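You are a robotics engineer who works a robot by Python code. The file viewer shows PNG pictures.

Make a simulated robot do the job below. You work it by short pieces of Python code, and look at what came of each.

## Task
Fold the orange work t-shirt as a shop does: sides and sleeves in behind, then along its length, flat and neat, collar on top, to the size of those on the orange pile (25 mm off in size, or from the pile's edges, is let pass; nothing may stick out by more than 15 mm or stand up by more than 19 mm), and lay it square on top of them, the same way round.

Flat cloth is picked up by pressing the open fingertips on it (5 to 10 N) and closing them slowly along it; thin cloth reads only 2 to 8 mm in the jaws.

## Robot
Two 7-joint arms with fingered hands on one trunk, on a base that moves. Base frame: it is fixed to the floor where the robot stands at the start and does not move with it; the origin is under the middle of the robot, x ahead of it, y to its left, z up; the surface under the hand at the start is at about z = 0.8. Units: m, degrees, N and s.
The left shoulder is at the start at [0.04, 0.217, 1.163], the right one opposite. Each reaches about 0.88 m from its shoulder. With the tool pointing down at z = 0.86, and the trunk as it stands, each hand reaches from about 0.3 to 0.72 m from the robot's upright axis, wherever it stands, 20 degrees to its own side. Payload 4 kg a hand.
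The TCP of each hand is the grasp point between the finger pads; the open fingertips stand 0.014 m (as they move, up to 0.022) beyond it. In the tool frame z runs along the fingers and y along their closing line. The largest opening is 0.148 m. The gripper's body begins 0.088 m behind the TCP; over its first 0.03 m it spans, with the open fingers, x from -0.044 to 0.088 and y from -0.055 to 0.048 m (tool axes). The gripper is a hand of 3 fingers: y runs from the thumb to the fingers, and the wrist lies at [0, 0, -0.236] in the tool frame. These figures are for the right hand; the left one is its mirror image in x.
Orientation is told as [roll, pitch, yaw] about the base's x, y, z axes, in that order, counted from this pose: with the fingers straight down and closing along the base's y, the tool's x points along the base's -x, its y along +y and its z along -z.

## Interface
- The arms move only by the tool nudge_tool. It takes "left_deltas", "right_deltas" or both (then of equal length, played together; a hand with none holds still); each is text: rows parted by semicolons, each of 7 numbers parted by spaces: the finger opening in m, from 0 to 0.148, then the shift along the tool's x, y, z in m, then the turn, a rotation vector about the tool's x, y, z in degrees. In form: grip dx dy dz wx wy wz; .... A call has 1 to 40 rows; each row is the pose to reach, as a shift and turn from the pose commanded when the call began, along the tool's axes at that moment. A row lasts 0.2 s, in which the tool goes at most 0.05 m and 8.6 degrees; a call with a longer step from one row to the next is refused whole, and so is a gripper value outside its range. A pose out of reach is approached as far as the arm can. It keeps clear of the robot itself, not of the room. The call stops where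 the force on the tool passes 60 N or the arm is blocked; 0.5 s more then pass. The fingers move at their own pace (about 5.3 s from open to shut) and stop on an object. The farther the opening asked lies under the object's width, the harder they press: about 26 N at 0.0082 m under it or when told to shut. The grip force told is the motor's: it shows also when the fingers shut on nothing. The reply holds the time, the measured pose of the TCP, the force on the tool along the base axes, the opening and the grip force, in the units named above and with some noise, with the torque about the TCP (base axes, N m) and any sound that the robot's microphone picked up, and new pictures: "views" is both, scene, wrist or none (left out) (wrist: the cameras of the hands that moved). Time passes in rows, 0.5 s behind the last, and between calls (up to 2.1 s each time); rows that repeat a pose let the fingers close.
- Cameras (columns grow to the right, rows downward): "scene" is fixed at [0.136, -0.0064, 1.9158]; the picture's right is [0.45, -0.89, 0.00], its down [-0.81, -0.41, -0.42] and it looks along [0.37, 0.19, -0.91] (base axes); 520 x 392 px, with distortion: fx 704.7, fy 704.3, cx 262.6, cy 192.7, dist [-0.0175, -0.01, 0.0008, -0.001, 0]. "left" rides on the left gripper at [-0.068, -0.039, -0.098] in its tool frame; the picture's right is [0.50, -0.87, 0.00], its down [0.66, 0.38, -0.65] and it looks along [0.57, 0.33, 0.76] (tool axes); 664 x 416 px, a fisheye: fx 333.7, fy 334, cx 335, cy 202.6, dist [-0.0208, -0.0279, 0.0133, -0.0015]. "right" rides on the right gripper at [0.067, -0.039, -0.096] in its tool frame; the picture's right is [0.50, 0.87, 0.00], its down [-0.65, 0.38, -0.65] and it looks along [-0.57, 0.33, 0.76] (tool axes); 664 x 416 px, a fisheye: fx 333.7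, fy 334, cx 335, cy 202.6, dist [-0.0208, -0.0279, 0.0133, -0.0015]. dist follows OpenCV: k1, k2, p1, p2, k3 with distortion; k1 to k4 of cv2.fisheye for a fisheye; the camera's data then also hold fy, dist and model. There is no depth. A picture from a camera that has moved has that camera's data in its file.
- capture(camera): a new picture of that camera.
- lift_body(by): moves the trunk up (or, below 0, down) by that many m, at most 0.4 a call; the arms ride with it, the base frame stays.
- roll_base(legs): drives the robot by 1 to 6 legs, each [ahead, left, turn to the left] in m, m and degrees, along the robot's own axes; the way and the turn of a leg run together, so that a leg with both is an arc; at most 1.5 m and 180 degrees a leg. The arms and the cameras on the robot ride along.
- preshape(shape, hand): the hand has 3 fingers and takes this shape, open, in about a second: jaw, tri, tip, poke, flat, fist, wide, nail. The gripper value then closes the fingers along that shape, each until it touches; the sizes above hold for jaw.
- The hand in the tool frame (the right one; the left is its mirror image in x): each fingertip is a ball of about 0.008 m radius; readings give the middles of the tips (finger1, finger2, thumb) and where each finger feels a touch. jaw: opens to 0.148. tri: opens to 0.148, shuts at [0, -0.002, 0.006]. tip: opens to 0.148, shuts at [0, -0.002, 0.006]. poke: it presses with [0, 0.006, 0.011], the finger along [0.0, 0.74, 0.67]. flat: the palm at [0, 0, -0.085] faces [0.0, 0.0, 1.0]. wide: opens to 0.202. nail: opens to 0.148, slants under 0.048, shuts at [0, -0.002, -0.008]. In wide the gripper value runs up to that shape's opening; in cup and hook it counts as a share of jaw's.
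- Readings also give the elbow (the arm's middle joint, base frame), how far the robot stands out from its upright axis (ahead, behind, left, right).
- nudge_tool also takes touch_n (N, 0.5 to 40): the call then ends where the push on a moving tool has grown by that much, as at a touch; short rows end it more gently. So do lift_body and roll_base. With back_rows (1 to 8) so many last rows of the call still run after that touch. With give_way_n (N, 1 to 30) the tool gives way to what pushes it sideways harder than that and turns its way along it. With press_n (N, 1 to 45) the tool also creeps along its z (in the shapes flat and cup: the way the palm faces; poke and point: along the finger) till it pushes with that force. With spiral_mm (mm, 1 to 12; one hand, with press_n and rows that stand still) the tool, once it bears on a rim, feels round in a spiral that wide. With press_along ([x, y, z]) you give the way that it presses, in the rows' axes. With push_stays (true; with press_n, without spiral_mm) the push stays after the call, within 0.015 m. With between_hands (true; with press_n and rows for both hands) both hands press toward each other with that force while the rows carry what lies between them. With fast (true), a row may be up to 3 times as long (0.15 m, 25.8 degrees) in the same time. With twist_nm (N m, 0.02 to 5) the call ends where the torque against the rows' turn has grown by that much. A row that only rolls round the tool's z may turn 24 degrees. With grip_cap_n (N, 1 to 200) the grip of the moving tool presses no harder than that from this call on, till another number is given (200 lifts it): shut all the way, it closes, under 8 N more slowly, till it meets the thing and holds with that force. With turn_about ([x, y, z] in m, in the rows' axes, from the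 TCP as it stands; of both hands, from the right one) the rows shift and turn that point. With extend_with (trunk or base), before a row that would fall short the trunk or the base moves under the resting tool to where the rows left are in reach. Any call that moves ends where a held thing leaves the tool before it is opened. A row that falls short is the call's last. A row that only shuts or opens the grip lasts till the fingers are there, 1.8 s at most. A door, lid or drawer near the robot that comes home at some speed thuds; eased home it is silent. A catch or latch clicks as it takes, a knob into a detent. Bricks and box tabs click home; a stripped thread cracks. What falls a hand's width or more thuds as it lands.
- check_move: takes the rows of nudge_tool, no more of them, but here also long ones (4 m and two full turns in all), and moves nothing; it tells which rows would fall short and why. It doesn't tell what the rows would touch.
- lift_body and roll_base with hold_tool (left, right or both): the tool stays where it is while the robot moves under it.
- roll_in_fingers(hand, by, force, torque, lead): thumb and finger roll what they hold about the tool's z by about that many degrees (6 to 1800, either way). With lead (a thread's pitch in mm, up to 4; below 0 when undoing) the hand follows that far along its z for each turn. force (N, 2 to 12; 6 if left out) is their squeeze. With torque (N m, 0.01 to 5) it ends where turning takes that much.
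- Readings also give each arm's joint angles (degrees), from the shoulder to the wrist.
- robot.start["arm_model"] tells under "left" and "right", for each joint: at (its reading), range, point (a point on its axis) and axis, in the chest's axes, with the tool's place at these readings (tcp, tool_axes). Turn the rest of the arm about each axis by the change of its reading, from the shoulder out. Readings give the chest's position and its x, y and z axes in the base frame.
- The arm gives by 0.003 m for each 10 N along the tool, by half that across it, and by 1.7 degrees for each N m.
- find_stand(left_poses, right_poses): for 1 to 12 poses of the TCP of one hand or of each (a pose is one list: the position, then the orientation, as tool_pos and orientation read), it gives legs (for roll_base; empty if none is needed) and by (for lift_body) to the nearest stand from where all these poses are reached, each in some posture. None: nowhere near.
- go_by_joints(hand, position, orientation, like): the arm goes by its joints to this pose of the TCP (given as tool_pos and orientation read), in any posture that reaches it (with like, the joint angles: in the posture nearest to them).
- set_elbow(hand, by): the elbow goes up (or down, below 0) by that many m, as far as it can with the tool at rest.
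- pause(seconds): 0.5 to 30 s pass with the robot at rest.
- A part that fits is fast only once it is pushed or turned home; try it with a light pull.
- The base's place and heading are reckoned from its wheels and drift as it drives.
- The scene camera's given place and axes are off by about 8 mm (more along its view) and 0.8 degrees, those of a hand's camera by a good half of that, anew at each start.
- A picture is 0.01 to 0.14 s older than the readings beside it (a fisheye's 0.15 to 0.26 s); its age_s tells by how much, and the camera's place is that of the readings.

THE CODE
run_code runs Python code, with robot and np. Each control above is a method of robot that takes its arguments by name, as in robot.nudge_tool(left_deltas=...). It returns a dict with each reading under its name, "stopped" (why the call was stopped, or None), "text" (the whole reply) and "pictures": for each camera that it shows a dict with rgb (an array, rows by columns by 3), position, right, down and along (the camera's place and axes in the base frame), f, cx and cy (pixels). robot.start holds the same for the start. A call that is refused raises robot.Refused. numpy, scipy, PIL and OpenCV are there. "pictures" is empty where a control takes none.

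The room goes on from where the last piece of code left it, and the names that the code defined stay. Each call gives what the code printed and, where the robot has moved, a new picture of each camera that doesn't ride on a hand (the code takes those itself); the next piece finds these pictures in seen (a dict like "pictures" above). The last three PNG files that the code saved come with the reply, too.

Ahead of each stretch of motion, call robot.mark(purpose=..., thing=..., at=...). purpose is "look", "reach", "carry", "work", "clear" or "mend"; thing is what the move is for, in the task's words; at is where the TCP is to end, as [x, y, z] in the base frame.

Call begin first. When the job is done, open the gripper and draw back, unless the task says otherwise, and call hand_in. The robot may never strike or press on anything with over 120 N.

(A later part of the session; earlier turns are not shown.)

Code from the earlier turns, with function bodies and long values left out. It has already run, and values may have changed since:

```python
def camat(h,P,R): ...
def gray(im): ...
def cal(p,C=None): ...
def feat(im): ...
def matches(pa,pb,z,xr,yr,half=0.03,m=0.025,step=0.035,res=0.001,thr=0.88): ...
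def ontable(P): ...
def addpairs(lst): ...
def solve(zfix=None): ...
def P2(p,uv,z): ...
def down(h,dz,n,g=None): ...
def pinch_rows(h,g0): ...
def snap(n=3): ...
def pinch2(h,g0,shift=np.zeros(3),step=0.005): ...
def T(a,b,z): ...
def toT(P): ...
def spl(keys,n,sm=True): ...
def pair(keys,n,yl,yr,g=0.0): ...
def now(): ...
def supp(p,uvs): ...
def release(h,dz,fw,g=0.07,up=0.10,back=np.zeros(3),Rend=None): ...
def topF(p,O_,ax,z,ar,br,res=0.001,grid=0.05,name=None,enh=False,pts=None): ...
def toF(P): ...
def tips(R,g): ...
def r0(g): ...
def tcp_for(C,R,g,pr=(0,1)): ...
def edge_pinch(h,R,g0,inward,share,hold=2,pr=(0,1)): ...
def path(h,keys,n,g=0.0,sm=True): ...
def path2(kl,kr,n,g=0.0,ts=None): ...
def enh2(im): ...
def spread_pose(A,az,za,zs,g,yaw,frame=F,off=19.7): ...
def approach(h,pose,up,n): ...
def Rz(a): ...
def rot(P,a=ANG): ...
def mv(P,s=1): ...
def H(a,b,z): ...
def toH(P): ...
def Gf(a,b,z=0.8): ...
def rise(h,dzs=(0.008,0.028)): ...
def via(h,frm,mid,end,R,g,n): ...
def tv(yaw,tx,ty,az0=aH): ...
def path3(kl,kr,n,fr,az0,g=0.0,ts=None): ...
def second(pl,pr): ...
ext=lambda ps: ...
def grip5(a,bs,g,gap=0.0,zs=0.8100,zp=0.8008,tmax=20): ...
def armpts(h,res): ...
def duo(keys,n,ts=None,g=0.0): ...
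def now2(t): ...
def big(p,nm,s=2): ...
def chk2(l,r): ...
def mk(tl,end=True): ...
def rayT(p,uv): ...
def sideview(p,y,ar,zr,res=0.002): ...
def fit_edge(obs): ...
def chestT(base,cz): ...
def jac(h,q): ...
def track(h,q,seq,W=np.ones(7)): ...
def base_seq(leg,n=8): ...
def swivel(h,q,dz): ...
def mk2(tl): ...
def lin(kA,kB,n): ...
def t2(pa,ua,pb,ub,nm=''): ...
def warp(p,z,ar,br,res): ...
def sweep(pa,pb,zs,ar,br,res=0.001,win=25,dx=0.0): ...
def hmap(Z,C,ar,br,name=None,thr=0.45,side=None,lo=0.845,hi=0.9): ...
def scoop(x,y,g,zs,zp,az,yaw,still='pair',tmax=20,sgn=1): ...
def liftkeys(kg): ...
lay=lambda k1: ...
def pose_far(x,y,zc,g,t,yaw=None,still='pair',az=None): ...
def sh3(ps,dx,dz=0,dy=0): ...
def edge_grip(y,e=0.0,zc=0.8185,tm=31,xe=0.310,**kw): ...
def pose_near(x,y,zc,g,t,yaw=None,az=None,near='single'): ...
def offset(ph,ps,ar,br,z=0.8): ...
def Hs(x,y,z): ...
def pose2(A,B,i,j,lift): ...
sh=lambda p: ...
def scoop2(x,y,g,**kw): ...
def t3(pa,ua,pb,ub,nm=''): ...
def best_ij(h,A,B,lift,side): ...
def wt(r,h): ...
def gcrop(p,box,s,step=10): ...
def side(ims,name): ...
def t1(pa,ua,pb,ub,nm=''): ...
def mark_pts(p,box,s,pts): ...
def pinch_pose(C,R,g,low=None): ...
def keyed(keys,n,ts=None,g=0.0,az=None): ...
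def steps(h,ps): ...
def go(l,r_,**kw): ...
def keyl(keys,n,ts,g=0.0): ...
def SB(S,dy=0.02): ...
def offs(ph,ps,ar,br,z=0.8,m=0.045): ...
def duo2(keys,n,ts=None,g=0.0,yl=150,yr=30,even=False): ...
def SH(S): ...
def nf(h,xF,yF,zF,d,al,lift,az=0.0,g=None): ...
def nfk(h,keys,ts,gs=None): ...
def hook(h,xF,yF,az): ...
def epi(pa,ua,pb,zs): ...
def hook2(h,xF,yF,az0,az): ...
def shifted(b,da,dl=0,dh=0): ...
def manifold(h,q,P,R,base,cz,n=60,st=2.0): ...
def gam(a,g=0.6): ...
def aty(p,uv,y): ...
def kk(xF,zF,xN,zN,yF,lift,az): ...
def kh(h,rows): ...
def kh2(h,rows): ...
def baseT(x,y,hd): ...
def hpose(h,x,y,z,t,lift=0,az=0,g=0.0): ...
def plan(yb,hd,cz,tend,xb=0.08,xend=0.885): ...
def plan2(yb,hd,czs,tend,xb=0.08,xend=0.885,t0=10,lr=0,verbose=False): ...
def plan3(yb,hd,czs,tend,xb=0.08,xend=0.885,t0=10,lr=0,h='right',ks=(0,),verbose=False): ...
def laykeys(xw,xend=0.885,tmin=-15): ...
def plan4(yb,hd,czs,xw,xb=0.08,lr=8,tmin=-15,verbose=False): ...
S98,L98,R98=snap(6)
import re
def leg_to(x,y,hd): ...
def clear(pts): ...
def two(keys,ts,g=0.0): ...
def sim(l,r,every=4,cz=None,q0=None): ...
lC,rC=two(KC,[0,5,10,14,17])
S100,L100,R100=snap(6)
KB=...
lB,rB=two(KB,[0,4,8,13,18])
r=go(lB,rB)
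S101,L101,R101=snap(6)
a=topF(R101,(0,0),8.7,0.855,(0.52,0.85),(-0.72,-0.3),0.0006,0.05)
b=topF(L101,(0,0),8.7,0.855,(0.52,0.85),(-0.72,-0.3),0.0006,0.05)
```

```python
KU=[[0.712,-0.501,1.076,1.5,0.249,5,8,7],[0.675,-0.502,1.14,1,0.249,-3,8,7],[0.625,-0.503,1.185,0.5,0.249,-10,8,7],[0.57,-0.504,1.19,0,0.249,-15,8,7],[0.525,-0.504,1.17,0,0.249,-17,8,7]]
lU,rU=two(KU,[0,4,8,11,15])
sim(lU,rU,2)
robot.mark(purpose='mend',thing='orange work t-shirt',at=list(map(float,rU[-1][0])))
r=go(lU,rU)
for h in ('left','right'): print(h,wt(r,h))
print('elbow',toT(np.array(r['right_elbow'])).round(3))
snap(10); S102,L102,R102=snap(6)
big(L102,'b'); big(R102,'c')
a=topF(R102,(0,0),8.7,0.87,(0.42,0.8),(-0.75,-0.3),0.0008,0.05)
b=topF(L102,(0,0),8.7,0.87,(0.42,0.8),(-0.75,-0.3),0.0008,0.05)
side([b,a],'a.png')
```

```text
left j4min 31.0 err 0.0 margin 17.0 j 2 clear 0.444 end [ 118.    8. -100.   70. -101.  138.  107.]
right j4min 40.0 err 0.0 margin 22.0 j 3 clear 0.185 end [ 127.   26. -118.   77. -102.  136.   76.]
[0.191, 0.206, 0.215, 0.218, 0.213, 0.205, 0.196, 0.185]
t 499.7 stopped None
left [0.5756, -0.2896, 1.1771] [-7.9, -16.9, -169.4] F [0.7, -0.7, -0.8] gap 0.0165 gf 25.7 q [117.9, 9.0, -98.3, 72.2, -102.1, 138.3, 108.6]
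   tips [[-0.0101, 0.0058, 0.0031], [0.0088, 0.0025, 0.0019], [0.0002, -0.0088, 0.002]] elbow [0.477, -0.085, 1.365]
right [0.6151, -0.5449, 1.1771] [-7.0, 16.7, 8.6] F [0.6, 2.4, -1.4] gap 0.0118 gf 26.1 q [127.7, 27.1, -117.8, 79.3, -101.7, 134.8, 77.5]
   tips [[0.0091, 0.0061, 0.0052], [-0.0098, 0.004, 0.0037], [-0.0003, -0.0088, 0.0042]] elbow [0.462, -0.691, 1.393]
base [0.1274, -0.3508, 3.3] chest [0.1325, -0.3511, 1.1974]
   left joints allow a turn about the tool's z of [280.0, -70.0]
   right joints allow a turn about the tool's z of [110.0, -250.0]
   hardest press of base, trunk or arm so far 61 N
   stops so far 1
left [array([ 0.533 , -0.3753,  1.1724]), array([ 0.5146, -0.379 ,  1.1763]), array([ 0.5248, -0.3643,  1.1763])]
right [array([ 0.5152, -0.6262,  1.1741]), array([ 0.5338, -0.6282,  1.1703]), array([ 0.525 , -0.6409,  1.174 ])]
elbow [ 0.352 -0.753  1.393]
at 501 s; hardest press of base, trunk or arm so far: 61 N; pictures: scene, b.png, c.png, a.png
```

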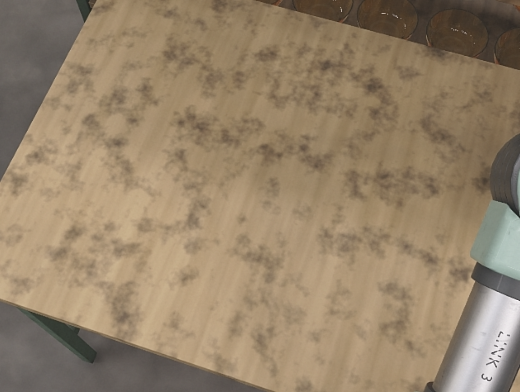

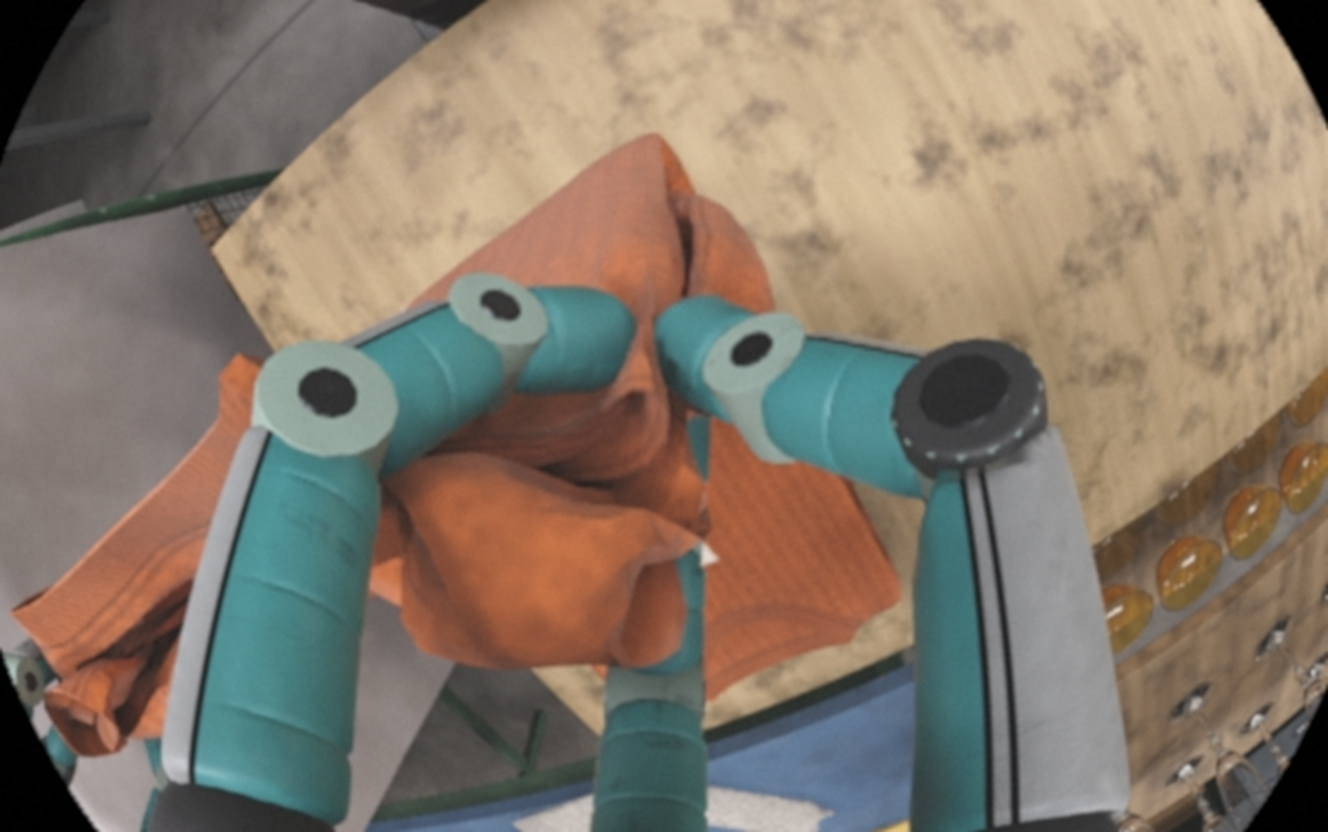

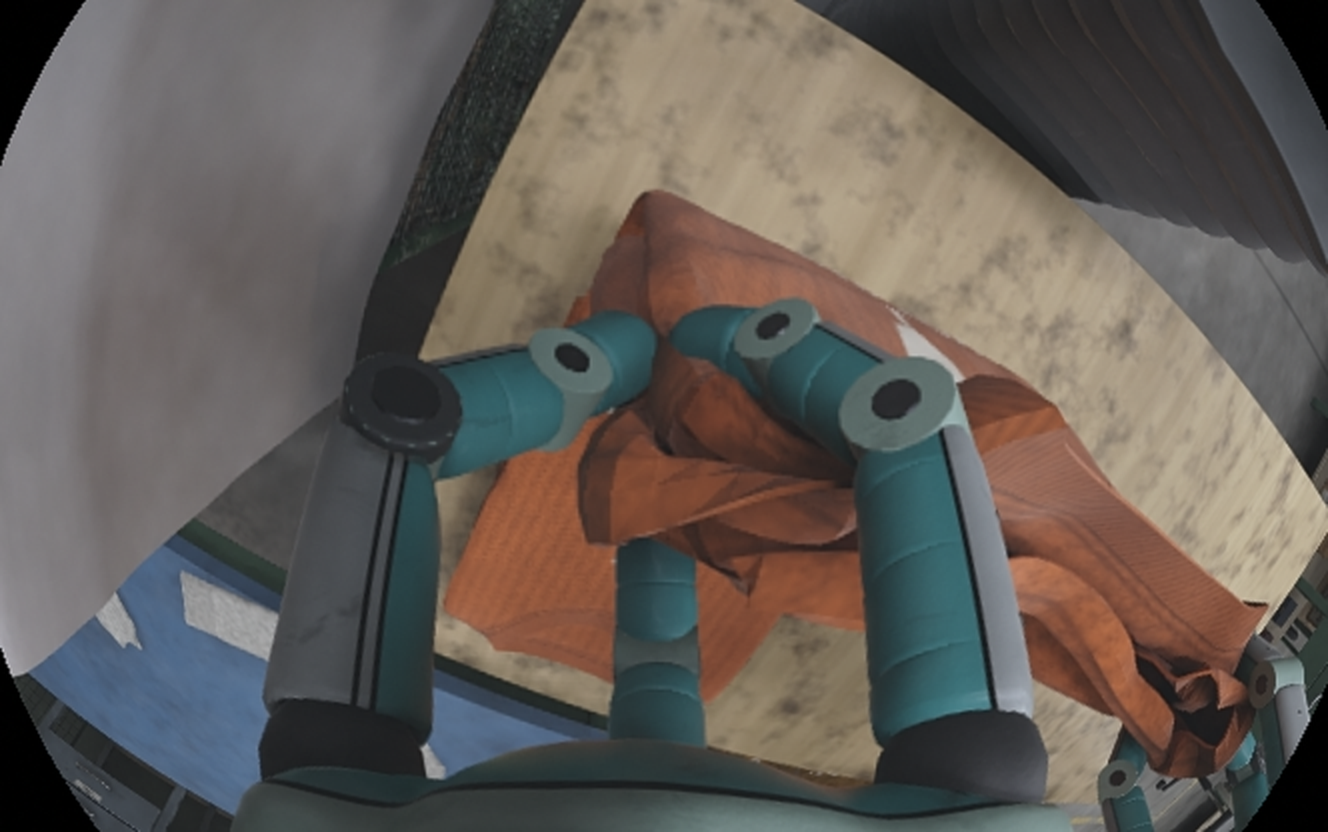

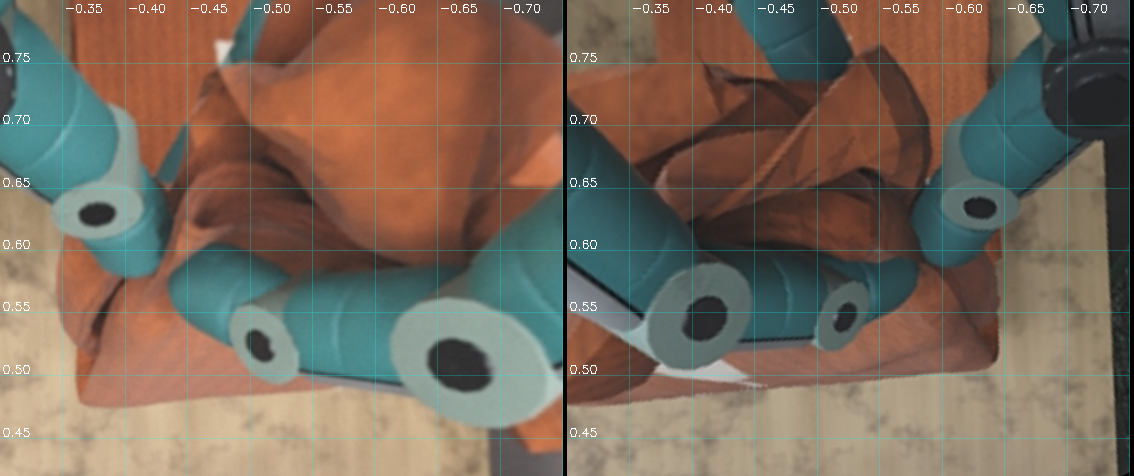

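```python
KH=[[0.525,-0.504,1.172,0,0.249,-17,8,7],[0.528,-0.504,1.135,0,0.249,-16,8,7],[0.555,-0.504,1.117,0.3,0.249,-13,8,7],[0.62,-0.503,1.113,1,0.249,-5,8,7],[0.69,-0.502,1.10,1.5,0.249,6,8,7]]
lH,rH=two(KH,[0,3,6,11,17])
sim(lH,rH,2)
robot.mark(purpose='carry',thing='orange work t-shirt',at=list(map(float,rC[-1][0])))
r=go(lH,rH)
for h in ('left','right'): print(h,wt(r,h))
print('elbow',toT(np.array(r['right_elbow'])).round(3))
snap(4); S103,L103,R103=snap(6)
big(L103,'b'); big(R103,'c')
a=topF(R103,(0,0),8.7,0.855,(0.5,0.83),(-0.72,-0.3),0.0006,0.05)
b=topF(L103,(0,0),8.7,0.855,(0.5,0.83),(-0.72,-0.3),0.0006,0.05)
side([b,a],'a.png')
```

```text
left j4min 53.0 err 0.0 margin 26.0 j 2 clear 0.444 end [ 109.    3. -103.   53. -116.  118.  107.]
right j4min 58.0 err 0.0 margin 29.0 j 3 clear 0.167 end [ 112.   20. -110.   58. -110.  108.   84.]
[0.18, 0.171, 0.167, 0.168, 0.172, 0.174, 0.175, 0.174, 0.171]
t 504.6 stopped None
left [0.733, -0.2639, 1.1071] [-8.0, 6.0, -168.0] F [0.3, 0.1, -1.3] gap 0.0165 gf 26.0 q [110.6, 4.0, -103.2, 56.2, -115.6, 117.7, 109.2]
   tips [[-0.0101, 0.0058, 0.0031], [0.0093, 0.0028, 0.0033], [0.0002, -0.0088, 0.002]] elbow [0.499, -0.116, 1.321]
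right [0.7794, -0.5176, 1.1073] [-6.9, -6.2, 10.0] F [0.2, -0.2, -0.5] gap 0.0118 gf 25.5 q [113.0, 21.0, -109.7, 61.1, -110.0, 108.2, 85.7]
   tips [[0.0089, 0.006, 0.0043], [-0.0098, 0.004, 0.0037], [-0.0003, -0.0088, 0.0042]] elbow [0.511, -0.65, 1.326]
base [0.1274, -0.3508, 3.3] chest [0.1334, -0.3513, 1.1974]
   left joints allow a turn about the tool's z of [280.0, -70.0]
   right joints allow a turn about the tool's z of [90.0, -250.0]
   hardest press of base, trunk or arm so far 61 N
   stops so far 1
left [array([ 0.6944, -0.3735,  1.1044]), array([ 0.6753, -0.3776,  1.1022]), array([ 0.6844, -0.3627,  1.1064])]
right [array([ 0.6837, -0.6243,  1.1014]), array([ 0.7022, -0.6258,  1.1042]), array([ 0.693 , -0.6388,  1.1042])]
elbow [ 0.407 -0.72   1.326]
at 506 s; hardest press of base, trunk or arm so far: 61 N; pictures: scene, b.png, c.png, a.png
```

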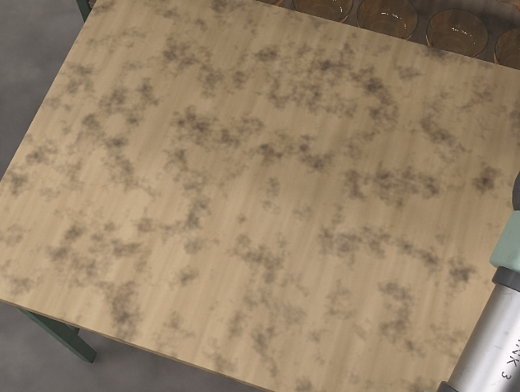

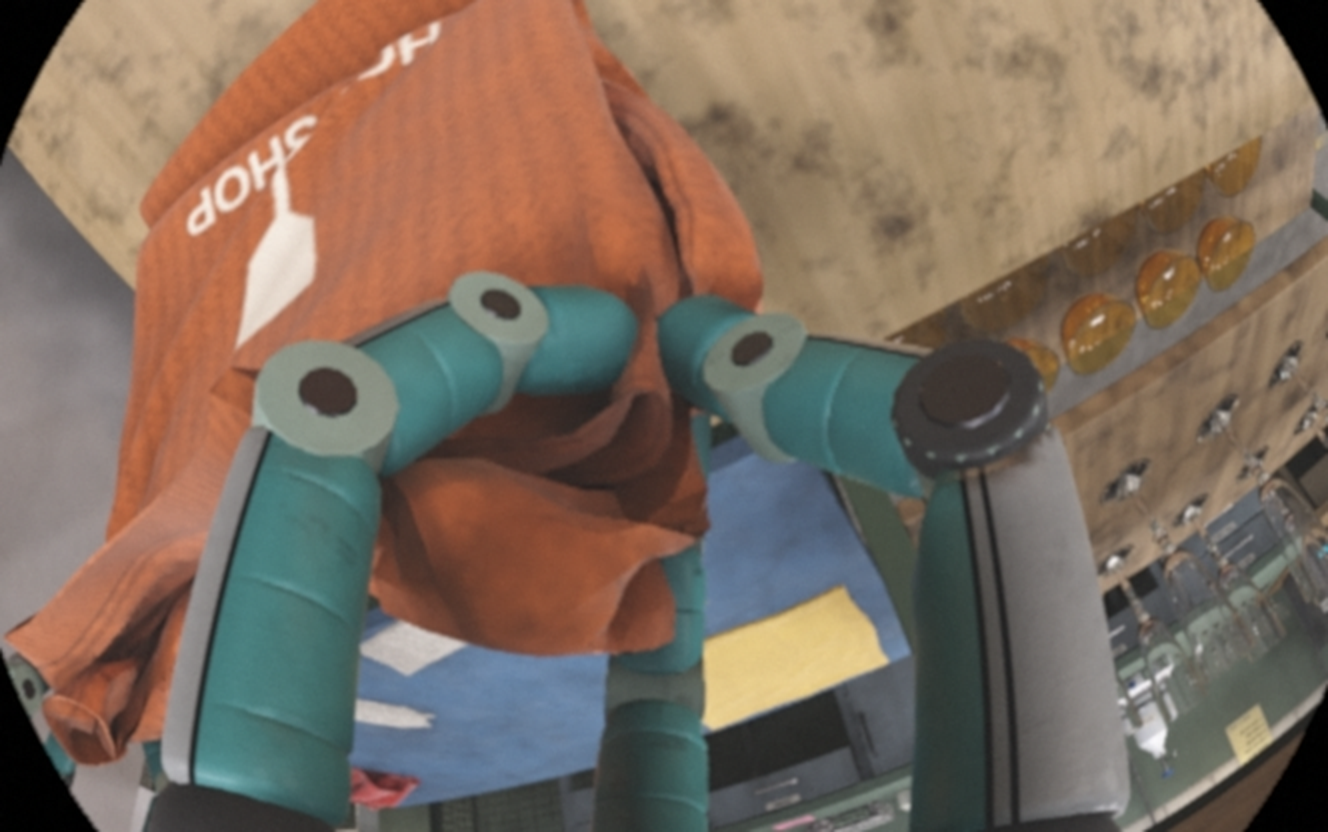

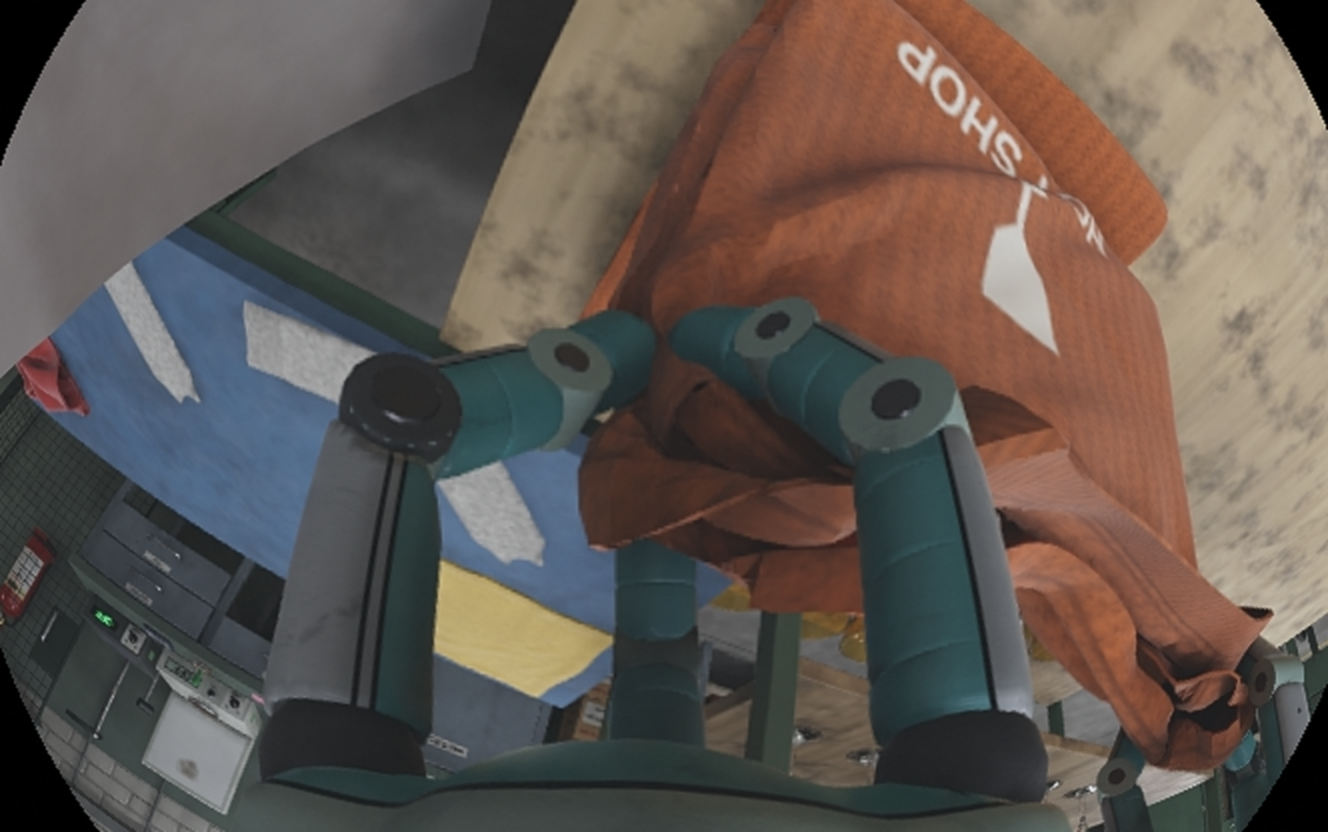

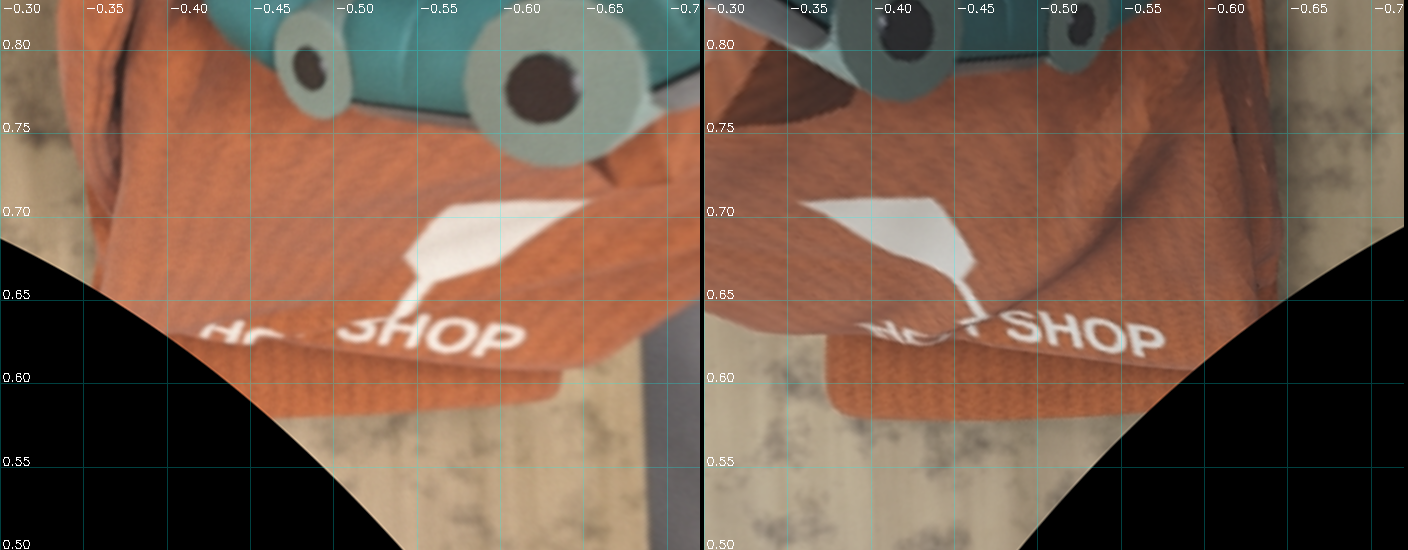

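```python
print(toT(cal(L103)['position']).round(3),toT(cal(R103)['position']).round(3))
side([gam(gcrop(L103,(240,0,420,190),5),0.8),gam(gcrop(R103,(270,0,450,190),5),0.8)],'a.png')
side([gam(gcrop(L103,(50,0,290,200),5),0.9)],'b.png')
side([gam(gcrop(R103,(400,0,620,200),5),0.9)],'c.png')
```

```text
[ 0.612 -0.348  1.192] [ 0.604 -0.658  1.207]
at 506 s; hardest press of base, trunk or arm so far: 61 N; pictures: a.png, b.png, c.png
```

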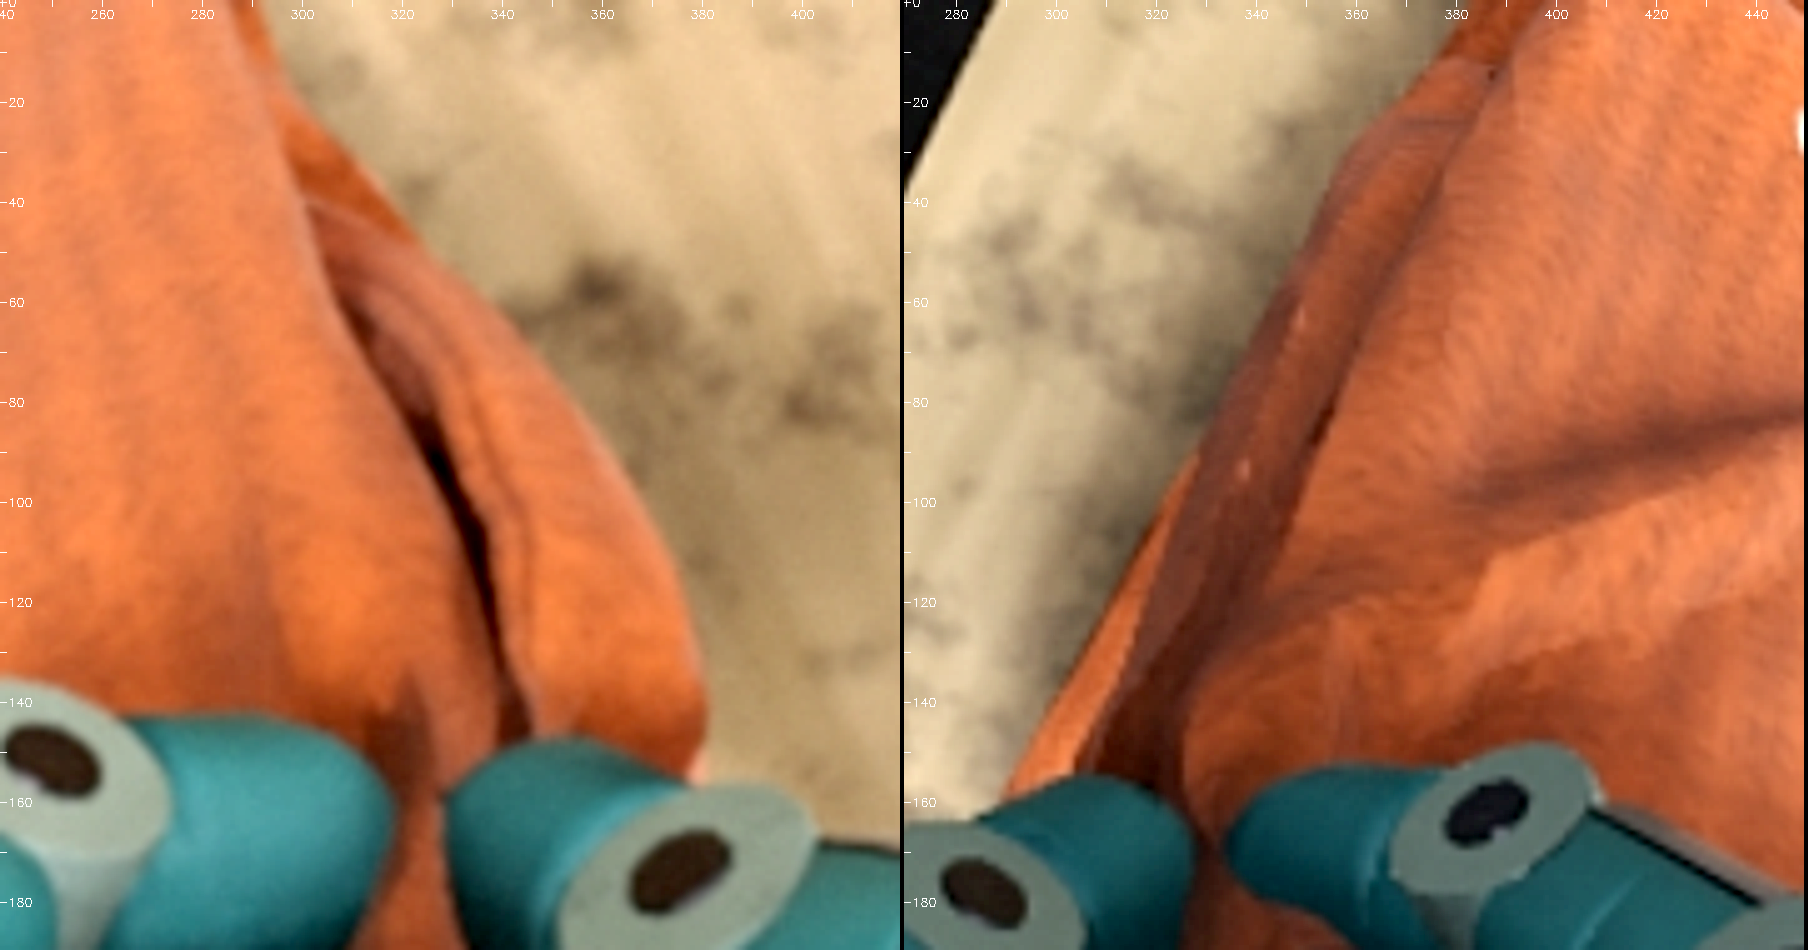

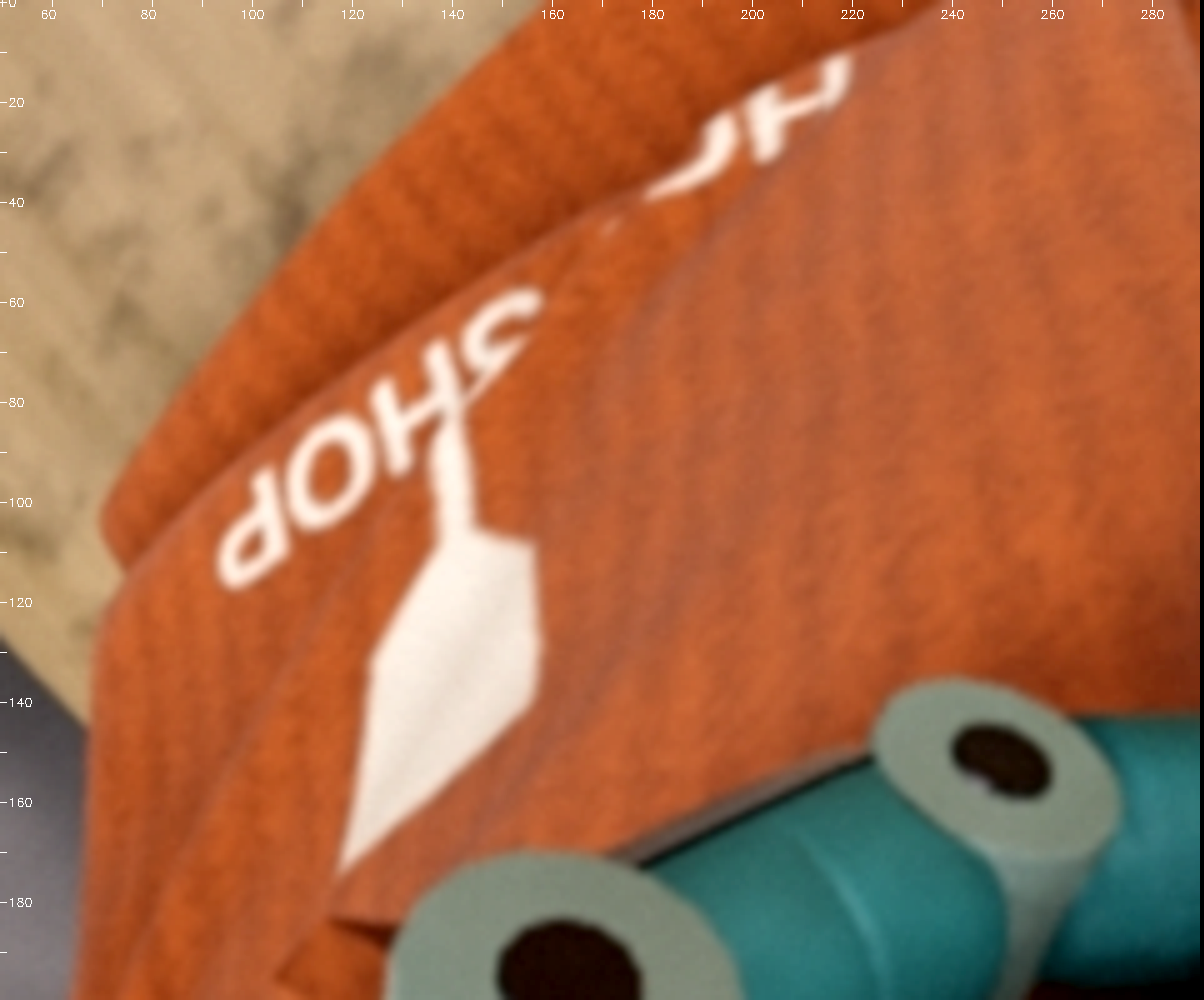

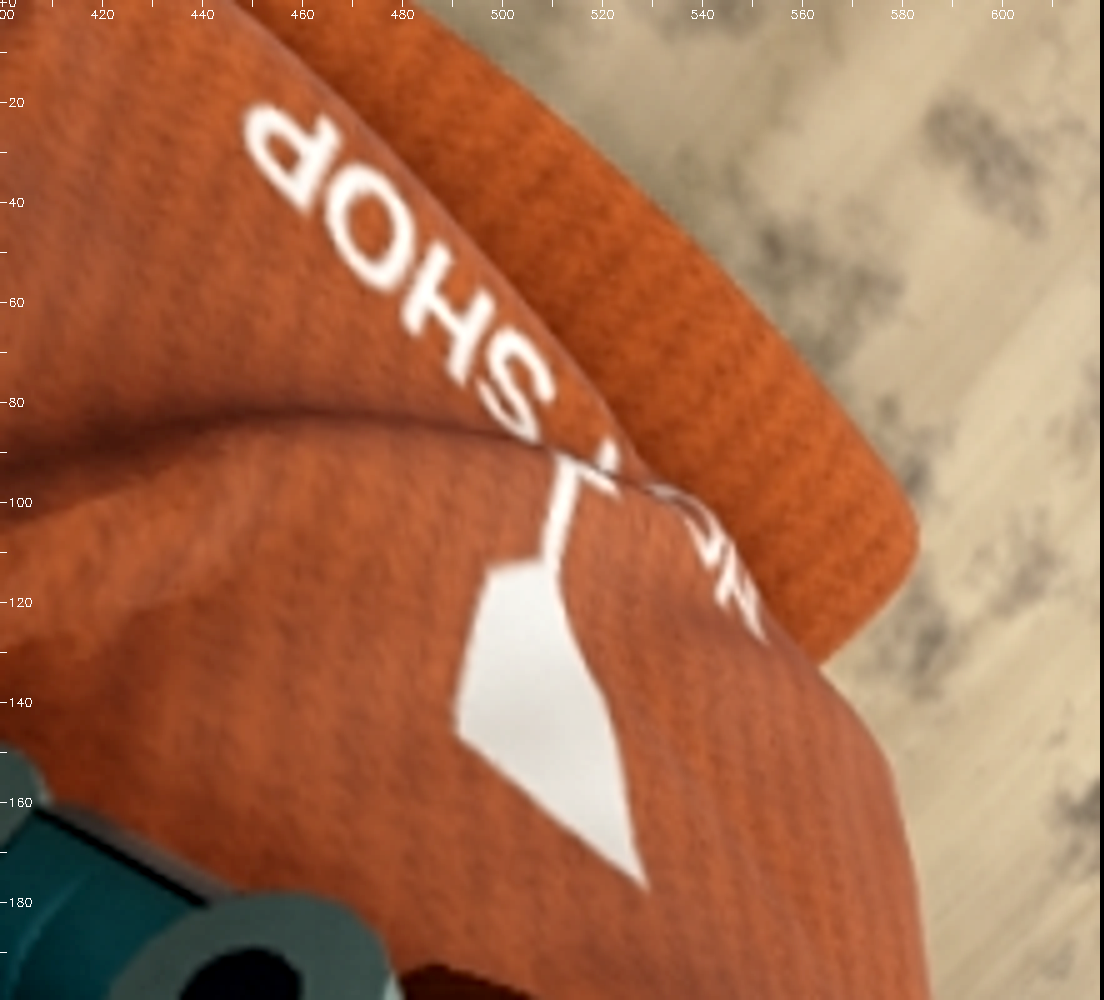

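```python
t1(L103,(95,110),R103,(453,26),'P bowl')
t1(L103,(106,107),R103,(461,41),'P top-left')
t1(L103,(104,94),R103,(466,24),'P bottom')
t1(L103,(115,94),R103,(473,44),'O centre')
t1(L103,(155,60),R103,(509,77),'S bottom-left')
t1(L103,(218,12),R103,(552,127),'H top-left?')
t1(L103,(202,31),R103,(544,120),'H top-right?')
t1(L103,(156,108),R103,(511,112),'bowl bottom L')
t1(L103,(138,106),R103,(497,113),'bowl bottom R')
t1(L103,(118,174),R103,(491,146),'glass top R')
t1(L103,(156,140),R103,(529,177),'glass top L')
t1(L101,(124,176),R101,(483,151),'101 glass top R'); t1(L101,(163,143),R101,(522,180),'101 glass top L')
t1(L101,(79,110),R101,(457,9),'101 P bowl')
# the pile's print for comparison
for u in [(105,190),(112,267),(90,259),(70,150),(143,187)]: print(toT(P2(R98,u,0.852)).round(3))
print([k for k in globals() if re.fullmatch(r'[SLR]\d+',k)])
```

```text
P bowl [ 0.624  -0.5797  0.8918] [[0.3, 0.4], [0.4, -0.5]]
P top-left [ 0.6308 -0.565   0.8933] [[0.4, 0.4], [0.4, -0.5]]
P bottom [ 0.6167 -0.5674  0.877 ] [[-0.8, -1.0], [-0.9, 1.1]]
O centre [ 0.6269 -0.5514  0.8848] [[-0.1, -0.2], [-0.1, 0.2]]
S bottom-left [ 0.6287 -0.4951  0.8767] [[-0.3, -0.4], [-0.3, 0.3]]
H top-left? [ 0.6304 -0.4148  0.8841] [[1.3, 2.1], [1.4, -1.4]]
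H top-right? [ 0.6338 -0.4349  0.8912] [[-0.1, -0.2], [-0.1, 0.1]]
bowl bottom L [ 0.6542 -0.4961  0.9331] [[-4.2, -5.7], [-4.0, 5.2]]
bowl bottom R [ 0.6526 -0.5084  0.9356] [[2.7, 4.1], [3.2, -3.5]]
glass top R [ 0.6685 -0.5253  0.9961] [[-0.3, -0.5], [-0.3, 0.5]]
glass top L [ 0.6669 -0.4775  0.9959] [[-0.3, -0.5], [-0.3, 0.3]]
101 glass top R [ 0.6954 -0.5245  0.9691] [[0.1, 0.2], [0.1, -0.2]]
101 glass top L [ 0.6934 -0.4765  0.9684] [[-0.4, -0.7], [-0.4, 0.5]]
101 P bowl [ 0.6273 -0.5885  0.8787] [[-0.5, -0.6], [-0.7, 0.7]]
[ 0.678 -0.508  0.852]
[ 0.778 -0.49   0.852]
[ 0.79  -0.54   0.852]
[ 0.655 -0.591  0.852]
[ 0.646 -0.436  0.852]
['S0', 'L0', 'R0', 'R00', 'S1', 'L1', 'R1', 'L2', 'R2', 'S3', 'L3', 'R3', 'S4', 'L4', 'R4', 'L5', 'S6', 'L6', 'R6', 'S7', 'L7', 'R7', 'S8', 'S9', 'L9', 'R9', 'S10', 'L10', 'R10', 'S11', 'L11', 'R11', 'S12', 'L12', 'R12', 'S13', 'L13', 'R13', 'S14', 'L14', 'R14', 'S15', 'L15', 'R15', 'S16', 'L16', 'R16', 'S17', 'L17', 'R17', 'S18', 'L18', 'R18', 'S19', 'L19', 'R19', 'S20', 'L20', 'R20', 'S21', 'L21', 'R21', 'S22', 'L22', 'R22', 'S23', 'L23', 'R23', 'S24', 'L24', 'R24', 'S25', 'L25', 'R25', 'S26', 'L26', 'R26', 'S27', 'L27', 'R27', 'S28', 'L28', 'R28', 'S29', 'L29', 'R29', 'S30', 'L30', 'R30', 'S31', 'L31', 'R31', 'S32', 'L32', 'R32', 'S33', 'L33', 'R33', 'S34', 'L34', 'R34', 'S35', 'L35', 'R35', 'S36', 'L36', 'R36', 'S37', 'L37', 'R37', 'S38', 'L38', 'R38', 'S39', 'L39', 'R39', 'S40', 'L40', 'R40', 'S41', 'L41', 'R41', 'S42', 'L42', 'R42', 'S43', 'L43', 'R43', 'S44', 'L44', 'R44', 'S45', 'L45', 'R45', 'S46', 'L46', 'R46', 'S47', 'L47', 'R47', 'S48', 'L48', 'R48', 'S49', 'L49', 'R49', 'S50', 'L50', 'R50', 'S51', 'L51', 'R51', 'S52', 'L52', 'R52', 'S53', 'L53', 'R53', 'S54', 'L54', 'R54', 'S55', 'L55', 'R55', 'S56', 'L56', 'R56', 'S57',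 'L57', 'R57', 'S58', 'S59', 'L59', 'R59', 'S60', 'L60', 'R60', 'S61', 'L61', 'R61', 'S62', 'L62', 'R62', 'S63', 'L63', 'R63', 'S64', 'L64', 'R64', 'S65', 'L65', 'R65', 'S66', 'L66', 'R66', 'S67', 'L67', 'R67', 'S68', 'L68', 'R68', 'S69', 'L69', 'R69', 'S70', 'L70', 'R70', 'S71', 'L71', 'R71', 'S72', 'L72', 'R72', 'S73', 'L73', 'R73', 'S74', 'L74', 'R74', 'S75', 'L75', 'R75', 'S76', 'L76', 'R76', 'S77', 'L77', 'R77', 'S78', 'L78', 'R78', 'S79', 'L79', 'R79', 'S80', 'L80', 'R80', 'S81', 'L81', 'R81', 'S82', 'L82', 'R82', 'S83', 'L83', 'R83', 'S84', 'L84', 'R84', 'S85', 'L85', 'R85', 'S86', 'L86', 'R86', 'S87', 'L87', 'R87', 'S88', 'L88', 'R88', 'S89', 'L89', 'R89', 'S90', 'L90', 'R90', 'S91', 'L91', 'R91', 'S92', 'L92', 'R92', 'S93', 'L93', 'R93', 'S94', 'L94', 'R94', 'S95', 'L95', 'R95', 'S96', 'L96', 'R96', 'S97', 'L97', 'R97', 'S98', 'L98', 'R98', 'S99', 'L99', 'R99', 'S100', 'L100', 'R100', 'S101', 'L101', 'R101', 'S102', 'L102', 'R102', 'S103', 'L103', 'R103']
at 506 s; hardest press of base, trunk or arm so far: 61 N; pictures: none, as the robot has not moved
```

```python
KH=[[0.69,-0.502,1.102,1.5,0.249,6,8,7],[0.63,-0.503,1.135,1,0.249,-6,8,7],[0.555,-0.504,1.14,0.5,0.249,-17,8,7],[0.512,-0.504,1.11,0,0.249,-23,8,7],[0.512,-0.504,1.072,0,0.249,-23,8,7],[0.57,-0.504,1.062,0.3,0.249,-17,8,7],[0.64,-0.503,1.06,1,0.249,-9,8,7],[0.70,-0.502,1.048,1.5,0.249,0,8,7]]
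lH,rH=two(KH,[0,4,8,11,14,19,25,31])
sim(lH,rH,2); print(steps('left',lH),steps('right',rH)); print(chk2(lH,rH))
```

```text
left j4min 40.0 err 0.0 margin 21.0 j 2 clear 0.432 end [ 104.   -2. -106.   40. -114.  118.   99.]
right j4min 46.0 err 0.0 margin 28.0 j 3 clear 0.145 end [ 106.   14. -113.   46. -108.  110.   75.]
[0.181, 0.19, 0.191, 0.187, 0.18, 0.165, 0.151, 0.145, 0.148, 0.153, 0.157, 0.162, 0.167, 0.17, 0.172, 0.173]
(np.float64(0.0203), np.float64(3.1)) (np.float64(0.0211), np.float64(3.1))
every row is in reach
at 506 s; hardest press of base, trunk or arm so far: 61 N; pictures: scene
```

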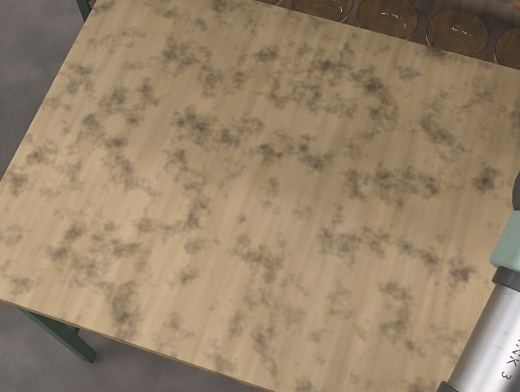

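```python
robot.mark(purpose='mend',thing='orange work t-shirt',at=list(map(float,rH[13][0])))
r=go(lH[:14],rH[:14])
print('elbow',toT(np.array(r['right_elbow'])).round(3))
snap(2); S104,L104,R104=snap(6)
big(L104,'b'); big(R104,'c')
a=topF(R104,(0,0),8.7,0.82,(0.38,0.75),(-0.75,-0.28),0.0007,0.05)
b=topF(L104,(0,0),8.7,0.82,(0.38,0.75),(-0.75,-0.28),0.0007,0.05)
side([b,a],'a.png')
```

```text
t 509.0 stopped None
left [0.563, -0.2917, 1.0782] [-8.2, -23.1, -169.3] F [0.3, -0.5, -0.8] gap 0.0165 gf 26.2 q [104.8, 11.2, -95.6, 79.1, -102.8, 130.8, 117.9]
   tips [[-0.0101, 0.0058, 0.0031], [0.0093, 0.0036, 0.0025], [0.0002, -0.0088, 0.002]] elbow [0.504, -0.07, 1.2879]
right [0.6029, -0.5471, 1.0786] [-7.0, 22.8, 8.7] F [0.2, 3.3, -1.8] gap 0.0118 gf 25.7 q [115.4, 30.1, -114.4, 85.6, -103.1, 128.7, 86.5]
   tips [[0.0089, 0.0061, 0.0051], [-0.0098, 0.004, 0.0037], [-0.0003, -0.0088, 0.0042]] elbow [0.49, -0.706, 1.328]
base [0.1274, -0.3508, 3.3] chest [0.1329, -0.3511, 1.1969]
   left joints allow a turn about the tool's z of [290.0, -70.0]
   right joints allow a turn about the tool's z of [90.0, -250.0]
   hardest press of base, trunk or arm so far 61 N
   stops so far 1
elbow [ 0.378 -0.772  1.328]
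at 510 s; hardest press of base, trunk or arm so far: 61 N; pictures: scene, b.png, c.png, a.png
```

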